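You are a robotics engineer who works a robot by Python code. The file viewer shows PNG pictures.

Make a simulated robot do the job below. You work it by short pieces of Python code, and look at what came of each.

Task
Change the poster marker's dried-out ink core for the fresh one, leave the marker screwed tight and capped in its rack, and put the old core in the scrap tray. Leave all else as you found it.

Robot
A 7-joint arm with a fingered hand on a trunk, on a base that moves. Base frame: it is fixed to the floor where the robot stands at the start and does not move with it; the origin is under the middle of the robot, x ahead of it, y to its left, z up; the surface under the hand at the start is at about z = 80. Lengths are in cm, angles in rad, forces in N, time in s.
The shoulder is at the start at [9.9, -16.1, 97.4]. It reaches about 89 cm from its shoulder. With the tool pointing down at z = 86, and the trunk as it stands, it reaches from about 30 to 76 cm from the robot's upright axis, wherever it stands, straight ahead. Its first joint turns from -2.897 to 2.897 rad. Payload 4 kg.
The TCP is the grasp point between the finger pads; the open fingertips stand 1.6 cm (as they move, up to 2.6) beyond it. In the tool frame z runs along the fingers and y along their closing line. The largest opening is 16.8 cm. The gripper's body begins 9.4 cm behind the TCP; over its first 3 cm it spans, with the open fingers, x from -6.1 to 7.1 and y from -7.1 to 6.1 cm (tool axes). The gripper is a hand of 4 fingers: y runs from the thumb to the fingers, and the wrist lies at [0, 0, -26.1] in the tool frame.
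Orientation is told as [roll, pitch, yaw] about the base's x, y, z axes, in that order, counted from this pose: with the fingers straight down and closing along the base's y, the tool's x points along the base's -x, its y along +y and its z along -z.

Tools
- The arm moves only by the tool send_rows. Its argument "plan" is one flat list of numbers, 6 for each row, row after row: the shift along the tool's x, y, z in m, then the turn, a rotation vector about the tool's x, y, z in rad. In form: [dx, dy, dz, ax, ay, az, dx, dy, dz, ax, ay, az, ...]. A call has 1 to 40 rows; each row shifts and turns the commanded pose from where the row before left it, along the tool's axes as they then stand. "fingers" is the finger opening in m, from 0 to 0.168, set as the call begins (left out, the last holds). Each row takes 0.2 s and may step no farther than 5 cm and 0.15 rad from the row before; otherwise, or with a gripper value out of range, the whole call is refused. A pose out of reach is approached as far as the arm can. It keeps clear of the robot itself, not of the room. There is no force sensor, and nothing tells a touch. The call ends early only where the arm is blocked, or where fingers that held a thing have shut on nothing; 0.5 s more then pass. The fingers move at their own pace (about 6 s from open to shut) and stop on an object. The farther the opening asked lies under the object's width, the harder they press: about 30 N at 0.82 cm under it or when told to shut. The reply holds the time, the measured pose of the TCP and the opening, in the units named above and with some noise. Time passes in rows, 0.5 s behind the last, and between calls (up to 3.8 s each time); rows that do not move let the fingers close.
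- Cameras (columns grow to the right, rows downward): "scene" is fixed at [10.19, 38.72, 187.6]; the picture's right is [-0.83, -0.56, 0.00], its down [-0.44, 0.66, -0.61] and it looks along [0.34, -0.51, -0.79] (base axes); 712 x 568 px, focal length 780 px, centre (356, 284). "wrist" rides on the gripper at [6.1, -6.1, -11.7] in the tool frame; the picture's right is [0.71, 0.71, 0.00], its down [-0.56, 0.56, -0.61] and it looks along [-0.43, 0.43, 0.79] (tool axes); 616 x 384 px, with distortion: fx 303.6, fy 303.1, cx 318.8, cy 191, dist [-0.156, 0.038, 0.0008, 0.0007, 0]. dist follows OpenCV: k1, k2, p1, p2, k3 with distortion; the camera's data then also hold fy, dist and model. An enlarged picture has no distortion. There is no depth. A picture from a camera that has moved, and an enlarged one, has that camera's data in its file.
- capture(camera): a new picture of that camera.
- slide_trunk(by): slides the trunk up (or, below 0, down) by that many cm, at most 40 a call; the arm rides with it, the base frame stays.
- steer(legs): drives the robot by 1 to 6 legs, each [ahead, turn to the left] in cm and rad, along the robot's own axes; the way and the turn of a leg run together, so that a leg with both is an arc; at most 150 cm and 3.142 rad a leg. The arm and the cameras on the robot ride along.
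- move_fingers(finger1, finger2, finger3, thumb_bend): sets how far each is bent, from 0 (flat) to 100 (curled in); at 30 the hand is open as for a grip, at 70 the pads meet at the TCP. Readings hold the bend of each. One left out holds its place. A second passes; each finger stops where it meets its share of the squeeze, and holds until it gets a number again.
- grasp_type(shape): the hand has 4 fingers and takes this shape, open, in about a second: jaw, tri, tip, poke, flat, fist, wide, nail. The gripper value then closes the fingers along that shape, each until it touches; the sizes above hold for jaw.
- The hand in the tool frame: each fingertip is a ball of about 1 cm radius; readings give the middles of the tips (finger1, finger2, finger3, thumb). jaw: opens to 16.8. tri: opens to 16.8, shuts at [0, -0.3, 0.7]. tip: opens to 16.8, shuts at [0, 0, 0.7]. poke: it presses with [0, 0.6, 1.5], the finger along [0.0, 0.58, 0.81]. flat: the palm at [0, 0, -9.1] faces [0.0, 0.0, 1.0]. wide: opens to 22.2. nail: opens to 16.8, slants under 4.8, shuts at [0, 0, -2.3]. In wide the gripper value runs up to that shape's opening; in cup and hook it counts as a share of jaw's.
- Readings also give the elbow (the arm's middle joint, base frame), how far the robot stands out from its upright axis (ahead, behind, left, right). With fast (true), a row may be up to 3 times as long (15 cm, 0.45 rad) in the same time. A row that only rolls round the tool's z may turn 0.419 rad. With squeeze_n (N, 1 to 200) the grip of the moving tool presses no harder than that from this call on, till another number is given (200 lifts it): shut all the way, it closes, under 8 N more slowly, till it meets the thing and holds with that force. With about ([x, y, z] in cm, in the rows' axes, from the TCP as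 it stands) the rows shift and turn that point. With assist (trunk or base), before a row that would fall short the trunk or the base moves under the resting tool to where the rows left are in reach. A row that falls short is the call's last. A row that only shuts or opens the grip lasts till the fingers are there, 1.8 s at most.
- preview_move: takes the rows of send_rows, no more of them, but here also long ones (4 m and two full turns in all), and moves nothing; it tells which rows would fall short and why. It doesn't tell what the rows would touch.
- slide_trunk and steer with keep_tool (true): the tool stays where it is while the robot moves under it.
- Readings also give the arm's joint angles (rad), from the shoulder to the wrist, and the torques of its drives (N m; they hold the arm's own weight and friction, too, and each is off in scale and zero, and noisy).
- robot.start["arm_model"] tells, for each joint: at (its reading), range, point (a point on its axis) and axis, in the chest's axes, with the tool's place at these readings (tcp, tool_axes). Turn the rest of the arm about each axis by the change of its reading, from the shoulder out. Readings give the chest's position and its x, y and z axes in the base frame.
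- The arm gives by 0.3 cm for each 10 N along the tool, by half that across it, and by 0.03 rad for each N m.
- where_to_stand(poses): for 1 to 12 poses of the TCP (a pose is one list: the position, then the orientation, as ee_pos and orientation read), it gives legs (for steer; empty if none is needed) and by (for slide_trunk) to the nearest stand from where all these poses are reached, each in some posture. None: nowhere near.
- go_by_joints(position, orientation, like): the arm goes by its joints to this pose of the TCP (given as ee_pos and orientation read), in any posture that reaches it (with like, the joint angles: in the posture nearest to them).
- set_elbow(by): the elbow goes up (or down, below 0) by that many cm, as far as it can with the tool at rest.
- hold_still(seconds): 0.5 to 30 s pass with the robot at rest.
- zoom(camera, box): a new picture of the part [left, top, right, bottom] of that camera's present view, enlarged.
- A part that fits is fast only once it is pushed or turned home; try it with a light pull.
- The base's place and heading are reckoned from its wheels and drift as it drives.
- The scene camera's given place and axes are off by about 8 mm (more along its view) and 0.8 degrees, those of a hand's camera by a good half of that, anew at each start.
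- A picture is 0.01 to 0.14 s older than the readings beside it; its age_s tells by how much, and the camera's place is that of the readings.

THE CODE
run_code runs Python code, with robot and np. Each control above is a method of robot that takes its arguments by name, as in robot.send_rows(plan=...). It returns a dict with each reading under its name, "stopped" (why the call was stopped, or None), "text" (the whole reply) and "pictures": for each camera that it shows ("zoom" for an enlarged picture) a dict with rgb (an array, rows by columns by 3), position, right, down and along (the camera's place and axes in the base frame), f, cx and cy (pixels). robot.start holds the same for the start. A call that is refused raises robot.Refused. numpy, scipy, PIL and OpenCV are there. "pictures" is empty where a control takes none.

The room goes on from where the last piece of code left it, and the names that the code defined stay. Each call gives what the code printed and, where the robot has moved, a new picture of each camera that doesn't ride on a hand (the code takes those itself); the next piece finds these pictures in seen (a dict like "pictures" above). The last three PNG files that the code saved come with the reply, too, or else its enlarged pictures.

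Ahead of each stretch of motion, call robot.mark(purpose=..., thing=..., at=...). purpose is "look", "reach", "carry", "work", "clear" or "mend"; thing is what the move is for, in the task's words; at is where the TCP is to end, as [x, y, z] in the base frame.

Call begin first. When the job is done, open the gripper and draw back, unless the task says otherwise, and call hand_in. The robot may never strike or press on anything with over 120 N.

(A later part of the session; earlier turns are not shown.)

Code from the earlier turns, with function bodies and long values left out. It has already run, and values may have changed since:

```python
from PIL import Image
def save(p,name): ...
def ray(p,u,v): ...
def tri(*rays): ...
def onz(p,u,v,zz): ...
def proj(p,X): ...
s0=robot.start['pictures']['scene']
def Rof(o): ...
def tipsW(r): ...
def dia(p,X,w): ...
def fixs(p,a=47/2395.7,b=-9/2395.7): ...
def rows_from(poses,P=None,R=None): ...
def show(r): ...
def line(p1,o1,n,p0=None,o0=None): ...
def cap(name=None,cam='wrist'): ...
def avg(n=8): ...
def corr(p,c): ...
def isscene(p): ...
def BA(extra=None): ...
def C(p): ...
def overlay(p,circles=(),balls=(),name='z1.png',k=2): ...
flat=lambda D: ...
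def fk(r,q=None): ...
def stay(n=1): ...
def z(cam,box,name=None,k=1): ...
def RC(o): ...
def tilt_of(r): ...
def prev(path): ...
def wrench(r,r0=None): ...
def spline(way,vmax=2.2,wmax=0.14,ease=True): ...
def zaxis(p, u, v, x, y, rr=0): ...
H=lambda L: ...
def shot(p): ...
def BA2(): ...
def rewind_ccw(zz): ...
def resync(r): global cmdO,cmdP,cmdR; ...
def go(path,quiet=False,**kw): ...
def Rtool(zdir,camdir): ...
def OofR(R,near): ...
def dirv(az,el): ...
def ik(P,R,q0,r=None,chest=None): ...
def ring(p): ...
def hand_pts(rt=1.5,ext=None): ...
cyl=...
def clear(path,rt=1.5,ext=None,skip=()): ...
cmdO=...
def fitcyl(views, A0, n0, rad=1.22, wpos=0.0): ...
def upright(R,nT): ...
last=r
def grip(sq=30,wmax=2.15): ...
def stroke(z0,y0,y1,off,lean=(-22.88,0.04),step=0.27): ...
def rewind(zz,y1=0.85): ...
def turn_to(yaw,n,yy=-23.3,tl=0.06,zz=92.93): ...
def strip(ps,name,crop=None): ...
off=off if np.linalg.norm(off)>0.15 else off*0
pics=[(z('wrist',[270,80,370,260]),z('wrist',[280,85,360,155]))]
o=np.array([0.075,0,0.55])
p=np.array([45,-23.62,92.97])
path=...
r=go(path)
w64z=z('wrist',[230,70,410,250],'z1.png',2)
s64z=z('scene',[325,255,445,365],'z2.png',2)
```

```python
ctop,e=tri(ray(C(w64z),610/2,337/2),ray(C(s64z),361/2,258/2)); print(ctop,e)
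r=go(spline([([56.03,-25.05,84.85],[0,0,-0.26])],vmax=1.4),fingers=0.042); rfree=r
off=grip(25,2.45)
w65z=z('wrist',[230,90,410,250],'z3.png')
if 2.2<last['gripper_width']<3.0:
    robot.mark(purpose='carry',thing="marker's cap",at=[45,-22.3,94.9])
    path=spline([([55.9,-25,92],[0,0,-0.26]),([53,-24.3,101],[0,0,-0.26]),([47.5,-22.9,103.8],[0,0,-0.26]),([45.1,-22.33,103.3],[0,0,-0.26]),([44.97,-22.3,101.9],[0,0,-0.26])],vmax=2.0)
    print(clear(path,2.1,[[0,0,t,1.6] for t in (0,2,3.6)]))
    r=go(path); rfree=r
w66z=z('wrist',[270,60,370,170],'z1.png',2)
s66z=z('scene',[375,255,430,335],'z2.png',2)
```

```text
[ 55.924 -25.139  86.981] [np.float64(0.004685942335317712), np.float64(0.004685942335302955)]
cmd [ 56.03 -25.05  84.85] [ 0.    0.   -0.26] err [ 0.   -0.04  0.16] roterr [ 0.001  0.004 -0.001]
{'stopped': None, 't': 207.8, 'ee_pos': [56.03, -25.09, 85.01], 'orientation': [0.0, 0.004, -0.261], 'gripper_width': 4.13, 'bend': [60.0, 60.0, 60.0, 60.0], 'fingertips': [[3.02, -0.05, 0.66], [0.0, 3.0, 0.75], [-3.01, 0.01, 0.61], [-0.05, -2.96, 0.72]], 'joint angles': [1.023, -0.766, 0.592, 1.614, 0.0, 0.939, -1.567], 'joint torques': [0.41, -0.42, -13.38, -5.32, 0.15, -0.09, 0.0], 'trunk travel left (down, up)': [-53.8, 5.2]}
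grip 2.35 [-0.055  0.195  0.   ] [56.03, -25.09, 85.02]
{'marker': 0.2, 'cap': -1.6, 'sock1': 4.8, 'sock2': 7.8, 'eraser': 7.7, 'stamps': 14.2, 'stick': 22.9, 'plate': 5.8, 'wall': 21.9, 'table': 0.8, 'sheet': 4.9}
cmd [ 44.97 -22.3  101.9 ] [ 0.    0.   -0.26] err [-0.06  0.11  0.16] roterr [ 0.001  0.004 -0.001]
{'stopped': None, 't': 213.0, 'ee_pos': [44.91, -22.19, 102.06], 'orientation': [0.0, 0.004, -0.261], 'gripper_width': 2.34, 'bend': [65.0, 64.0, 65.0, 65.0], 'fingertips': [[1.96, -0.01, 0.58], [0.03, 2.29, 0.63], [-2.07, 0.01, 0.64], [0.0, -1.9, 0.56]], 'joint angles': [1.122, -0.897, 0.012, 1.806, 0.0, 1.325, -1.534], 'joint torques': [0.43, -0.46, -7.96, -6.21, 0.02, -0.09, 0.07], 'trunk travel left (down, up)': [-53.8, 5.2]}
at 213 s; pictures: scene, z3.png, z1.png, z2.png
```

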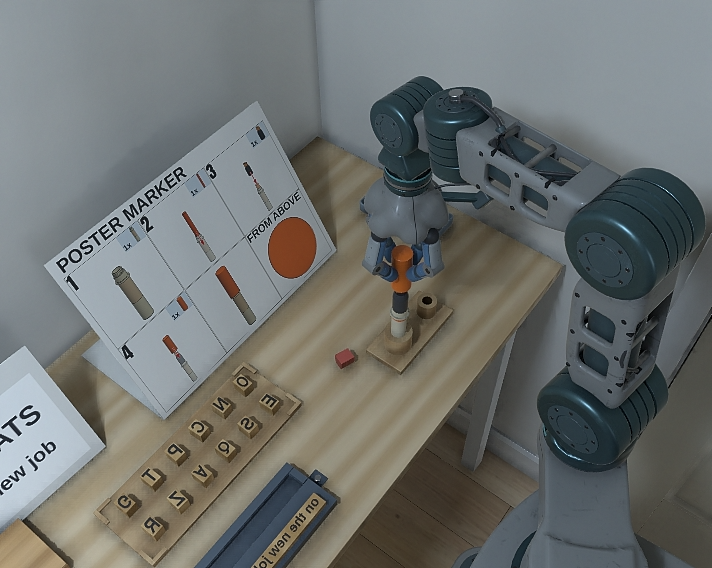

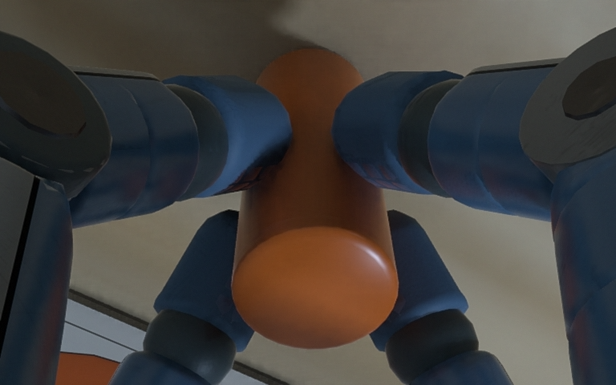

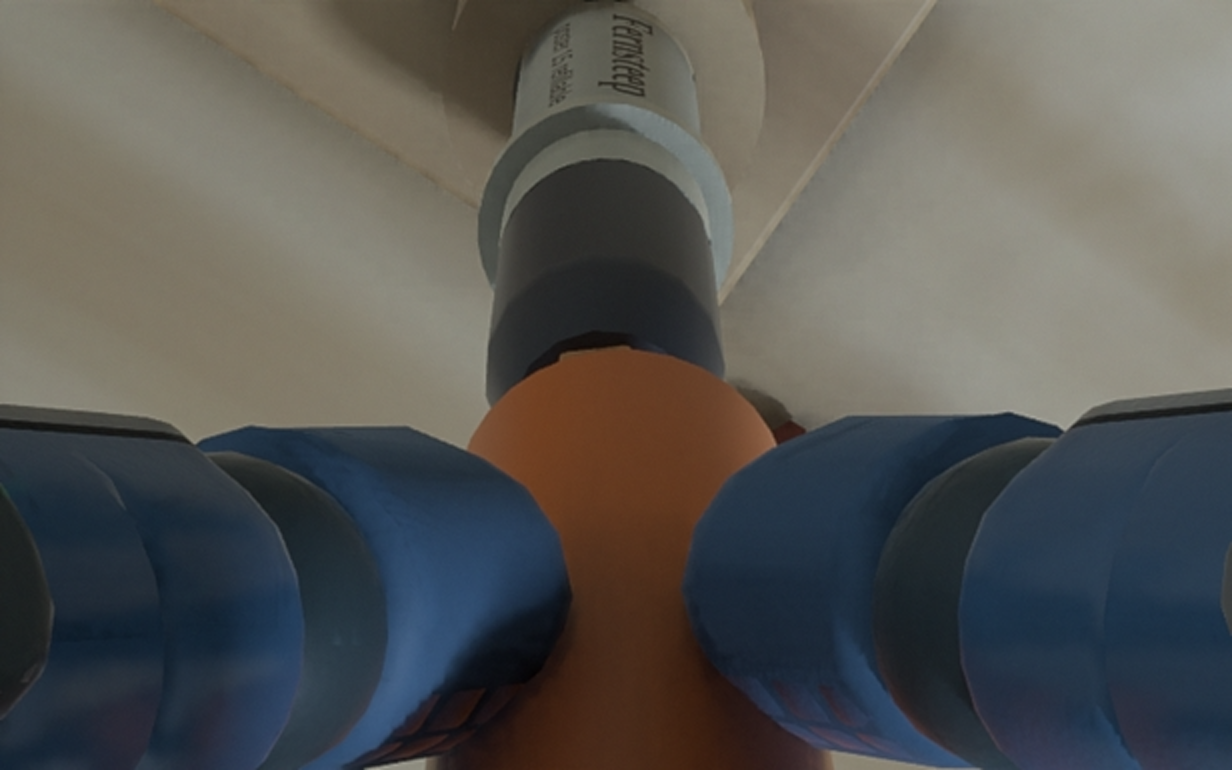

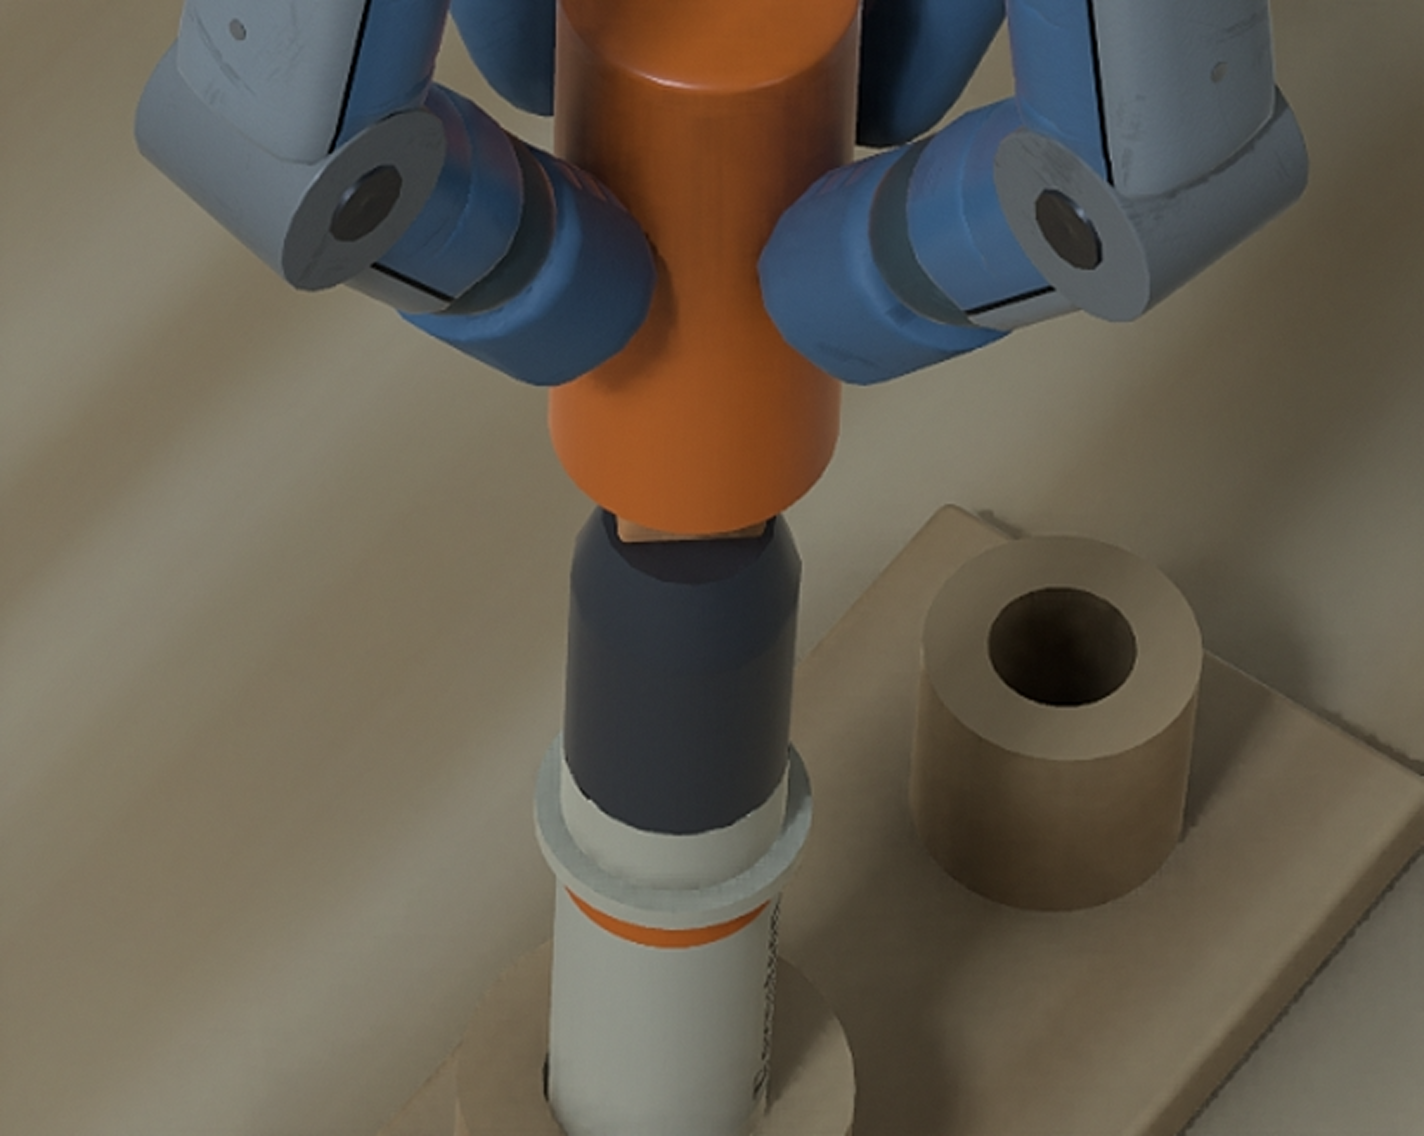

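```python
robot.mark(purpose='work',thing="marker's cap",at=[45,-22.4,94.9])
path=line([45.04,-22.44,101.0],cmdO,2); path+=line([45.04,-22.44,96.4],cmdO,6,*path[-1]); path+=line([45.04,-22.44,95.5],cmdO,3,*path[-1])
r=go(path); print(wrench(r))
w67z=z('wrist',[270,60,370,170],'z1.png',1)
s67z=z('scene',[375,280,430,350],'z2.png',1)
```

```text
cmd [ 45.04 -22.44  95.5 ] [ 0.    0.   -0.26] err [-0.01  0.13  0.18] roterr [ 0.001  0.004 -0.001]
{'stopped': None, 't': 215.6, 'ee_pos': [45.03, -22.31, 95.68], 'orientation': [0.0, 0.004, -0.261], 'gripper_width': 2.35, 'bend': [65.0, 64.0, 65.0, 65.0], 'fingertips': [[1.96, -0.01, 0.58], [0.03, 2.29, 0.63], [-2.07, 0.01, 0.64], [0.0, -1.9, 0.56]], 'joint angles': [1.138, -0.915, 0.082, 1.955, 0.0, 1.108, -1.532], 'joint torques': [0.17, -0.34, -8.75, -5.92, 0.14, -0.01, 0.02], 'trunk travel left (down, up)': [-53.8, 5.2]}
[ 0.473 -0.119  0.759 -0.246  0.264  0.048]
at 216 s; pictures: scene, z1.png, z2.png
```

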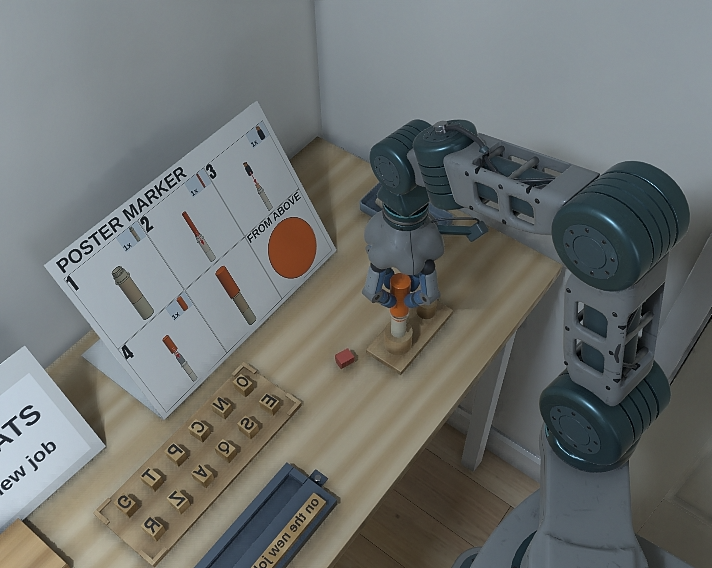

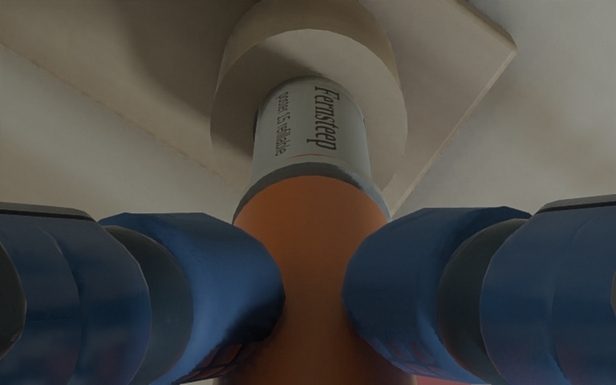

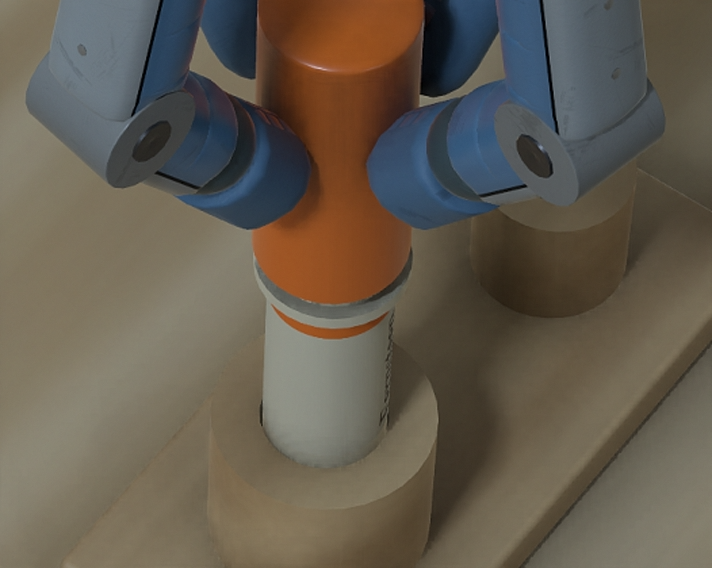

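```python
rfree=last
r=go(line([45.04,-22.44,94.4],cmdO,4)); print(wrench(r))
w68z=z('wrist',[270,60,370,170],'z1.png',1)
s68z=z('scene',[375,280,430,350],'z2.png',1)
```

```text
cmd [ 45.04 -22.44  94.4 ] [ 0.    0.   -0.26] err [-0.03  0.06  0.75] roterr [-0.    -0.001 -0.002]
{'stopped': None, 't': 216.9, 'ee_pos': [45.01, -22.38, 95.15], 'orientation': [0.0, -0.001, -0.262], 'gripper_width': 2.35, 'bend': [65.0, 64.0, 65.0, 65.0], 'fingertips': [[1.96, -0.01, 0.58], [0.03, 2.29, 0.63], [-2.12, 0.04, 0.54], [0.0, -1.9, 0.56]], 'joint angles': [1.138, -0.915, 0.091, 1.967, -0.002, 1.086, -1.532], 'joint torques': [-0.31, -0.25, -4.3, -2.61, 0.07, -0.06, 0.03], 'trunk travel left (down, up)': [-53.8, 5.2]}
[  2.118  -0.243 -13.      0.173   0.474  -0.011]
at 217 s; pictures: scene, z1.png, z2.png
```

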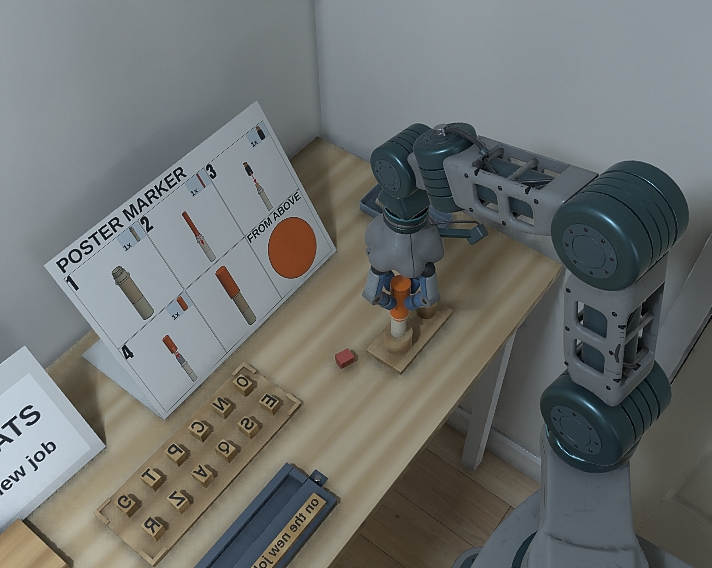

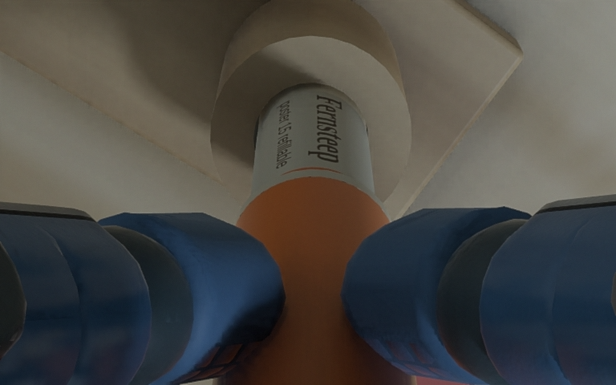

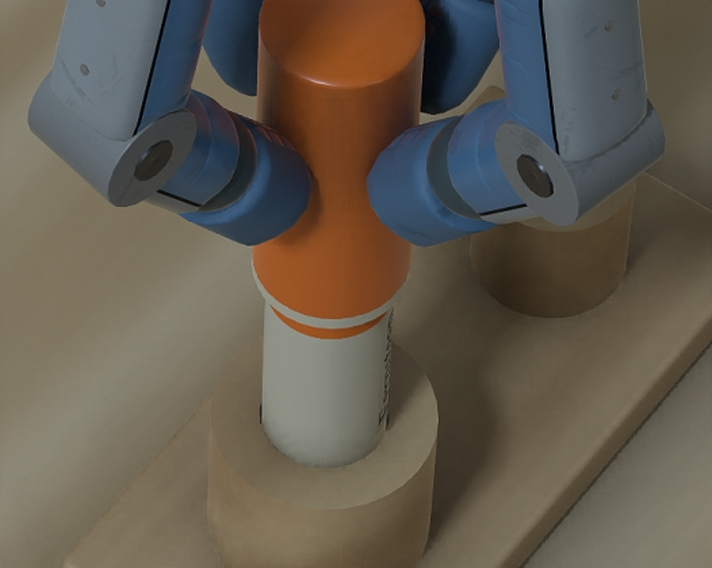

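```python
robot.mark(purpose='work',thing="marker's cap",at=[45,-22.4,95.9])
r=go(line([45.04,-22.44,95.75],cmdO,3)); print(wrench(r))
s69z=z('scene',[375,280,430,350],'z2.png',1)
```

```text
cmd [ 45.04 -22.44  95.75] [ 0.    0.   -0.26] err [-0.04  0.19  0.19] roterr [ 0.     0.001 -0.001]
{'stopped': None, 't': 218.0, 'ee_pos': [45.0, -22.25, 95.94], 'orientation': [0.0, 0.001, -0.261], 'gripper_width': 2.35, 'bend': [65.0, 64.0, 65.0, 65.0], 'fingertips': [[1.96, -0.01, 0.58], [0.03, 2.29, 0.63], [-2.12, 0.04, 0.54], [0.0, -1.9, 0.56]], 'joint angles': [1.134, -0.911, 0.073, 1.953, 0.0, 1.119, -1.532], 'joint torques': [-0.28, -0.34, -8.34, -6.29, 0.2, 0.01, 0.04], 'trunk travel left (down, up)': [-53.8, 5.2]}
[ 2.19  -0.219  0.344 -0.043  0.598 -0.021]
at 218 s; pictures: scene, z2.png
```

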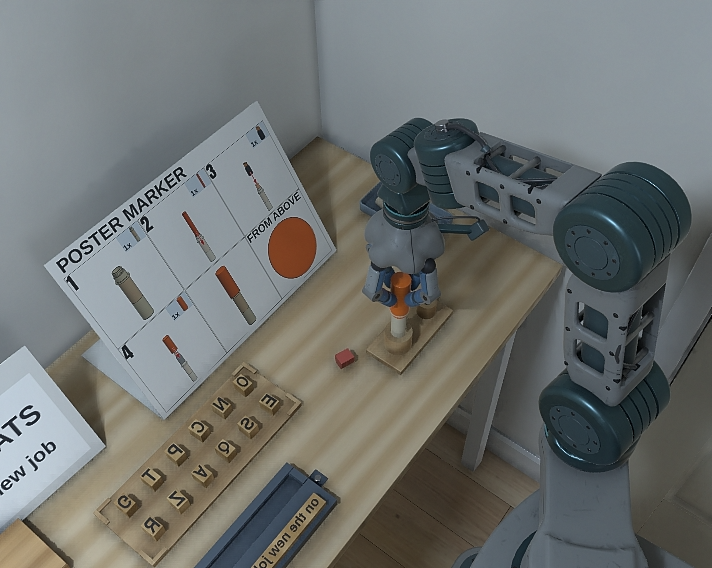

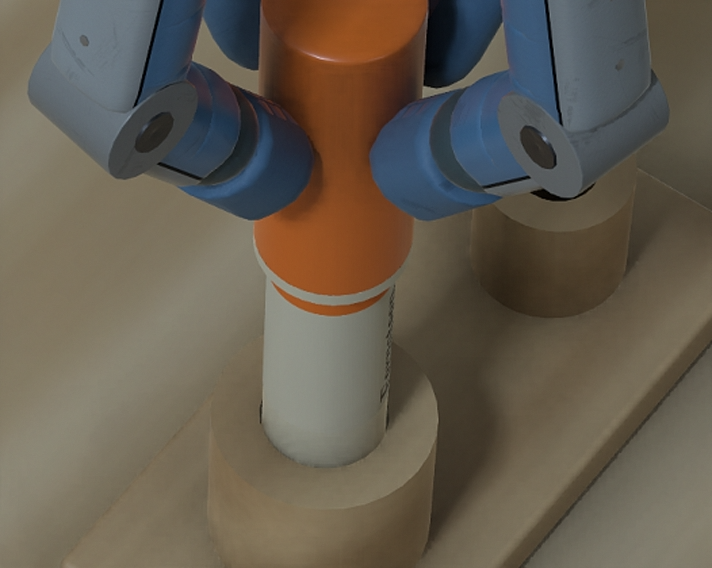

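```python
robot.mark(purpose='carry',thing="poster marker",at=[45,-22.4,95.1])
r=go(line([45.04,-22.44,94.88],cmdO,3)); print(wrench(r))
robot.mark(purpose='clear',thing="poster marker",at=[37,-28,110])
r=go(stay(1),fingers=0.055,quiet=True)
r=go(spline([([45,-22.45,100.5],cmdO),([42.5,-24.2,106.5],cmdO),([37,-28,110],cmdO)]),fingers=0.11)
f1=z('scene',[325,255,465,380],'z1.png')
f2=z('scene',[340,160,480,270],'z2.png')
sf=cap(cam='scene')
d=np.abs(np.asarray(sf['rgb']).astype(int)-np.asarray(s0['rgb']).astype(int)).max(2)
Image.fromarray(np.clip(d*4,0,255).astype(np.uint8)).save('z3.png')
```

```text
cmd [ 45.04 -22.44  94.88] [ 0.    0.   -0.26] err [-0.08  0.04  0.27] roterr [ 0.     0.001 -0.001]
{'stopped': None, 't': 219.1, 'ee_pos': [44.96, -22.4, 95.15], 'orientation': [0.0, 0.001, -0.261], 'gripper_width': 2.35, 'bend': [65.0, 64.0, 65.0, 65.0], 'fingertips': [[1.96, -0.01, 0.58], [0.03, 2.29, 0.63], [-2.12, 0.04, 0.54], [0.0, -1.9, 0.56]], 'joint angles': [1.136, -0.913, 0.084, 1.969, 0.0, 1.091, -1.534], 'joint torques': [-0.14, -0.41, -7.81, -5.29, 0.16, 0.04, 0.03], 'trunk travel left (down, up)': [-53.8, 5.2]}
[ 0.869  0.199 -2.334 -0.096  0.284 -0.011]
cmd [ 37. -28. 110.] [ 0.    0.   -0.26] err [-0.1   0.21  0.1 ] roterr [0.    0.    0.001]
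{'stopped': None, 't': 223.0, 'ee_pos': [36.9, -27.79, 110.1], 'orientation': [0.0, 0.0, -0.259], 'gripper_width': 10.97, 'bend': [44.0, 44.0, 44.0, 44.0], 'fingertips': [[6.38, 0.03, 0.69], [-0.03, 6.39, 0.74], [-6.4, 0.01, 0.69], [-0.05, -6.4, 0.7]], 'joint angles': [1.274, -0.836, -0.127, 1.669, -0.028, 1.6, -1.721], 'joint torques': [0.12, -0.26, -6.4, -6.49, 0.09, 0.07, 0.04], 'trunk travel left (down, up)': [-53.8, 5.2]}
at 223 s; pictures: scene, z1.png, z2.png, z3.png
```

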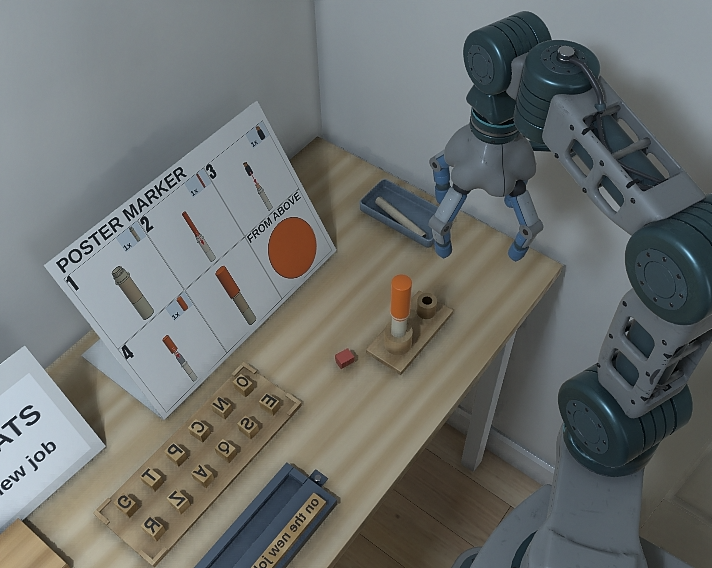

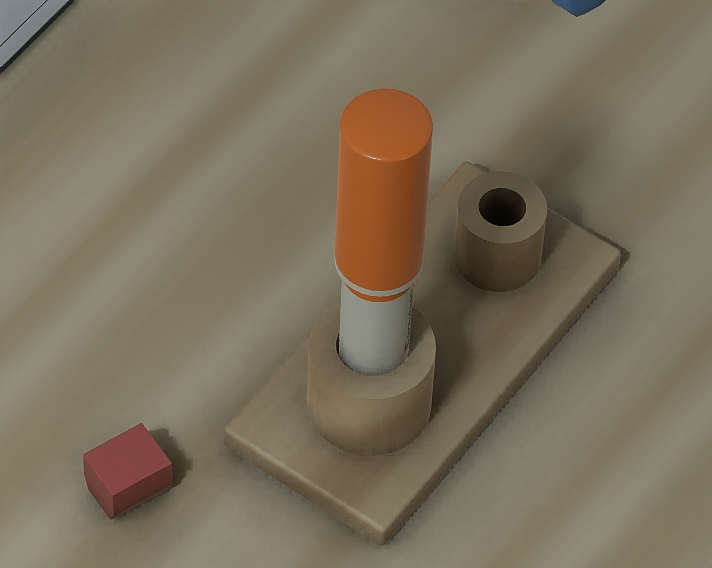

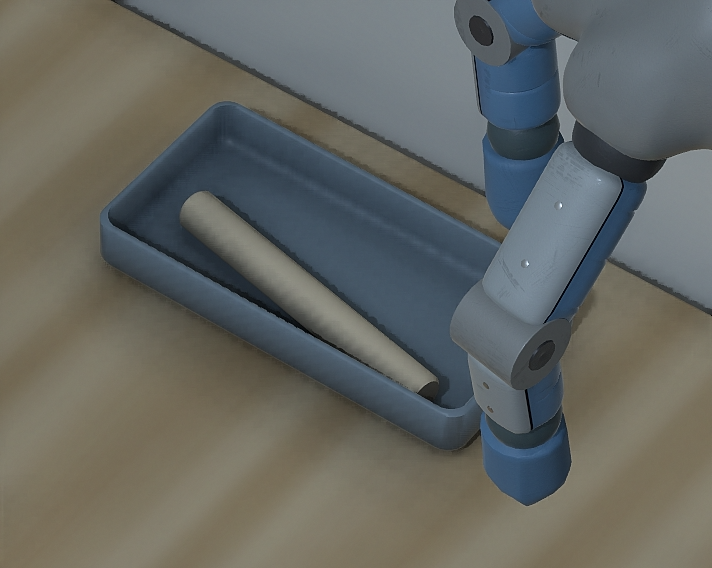

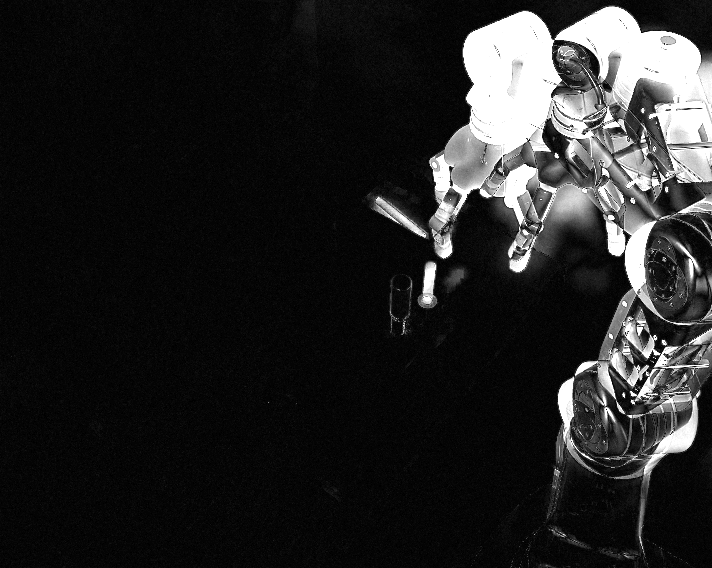

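Request:
hand_in()

```text
Handed in.
```

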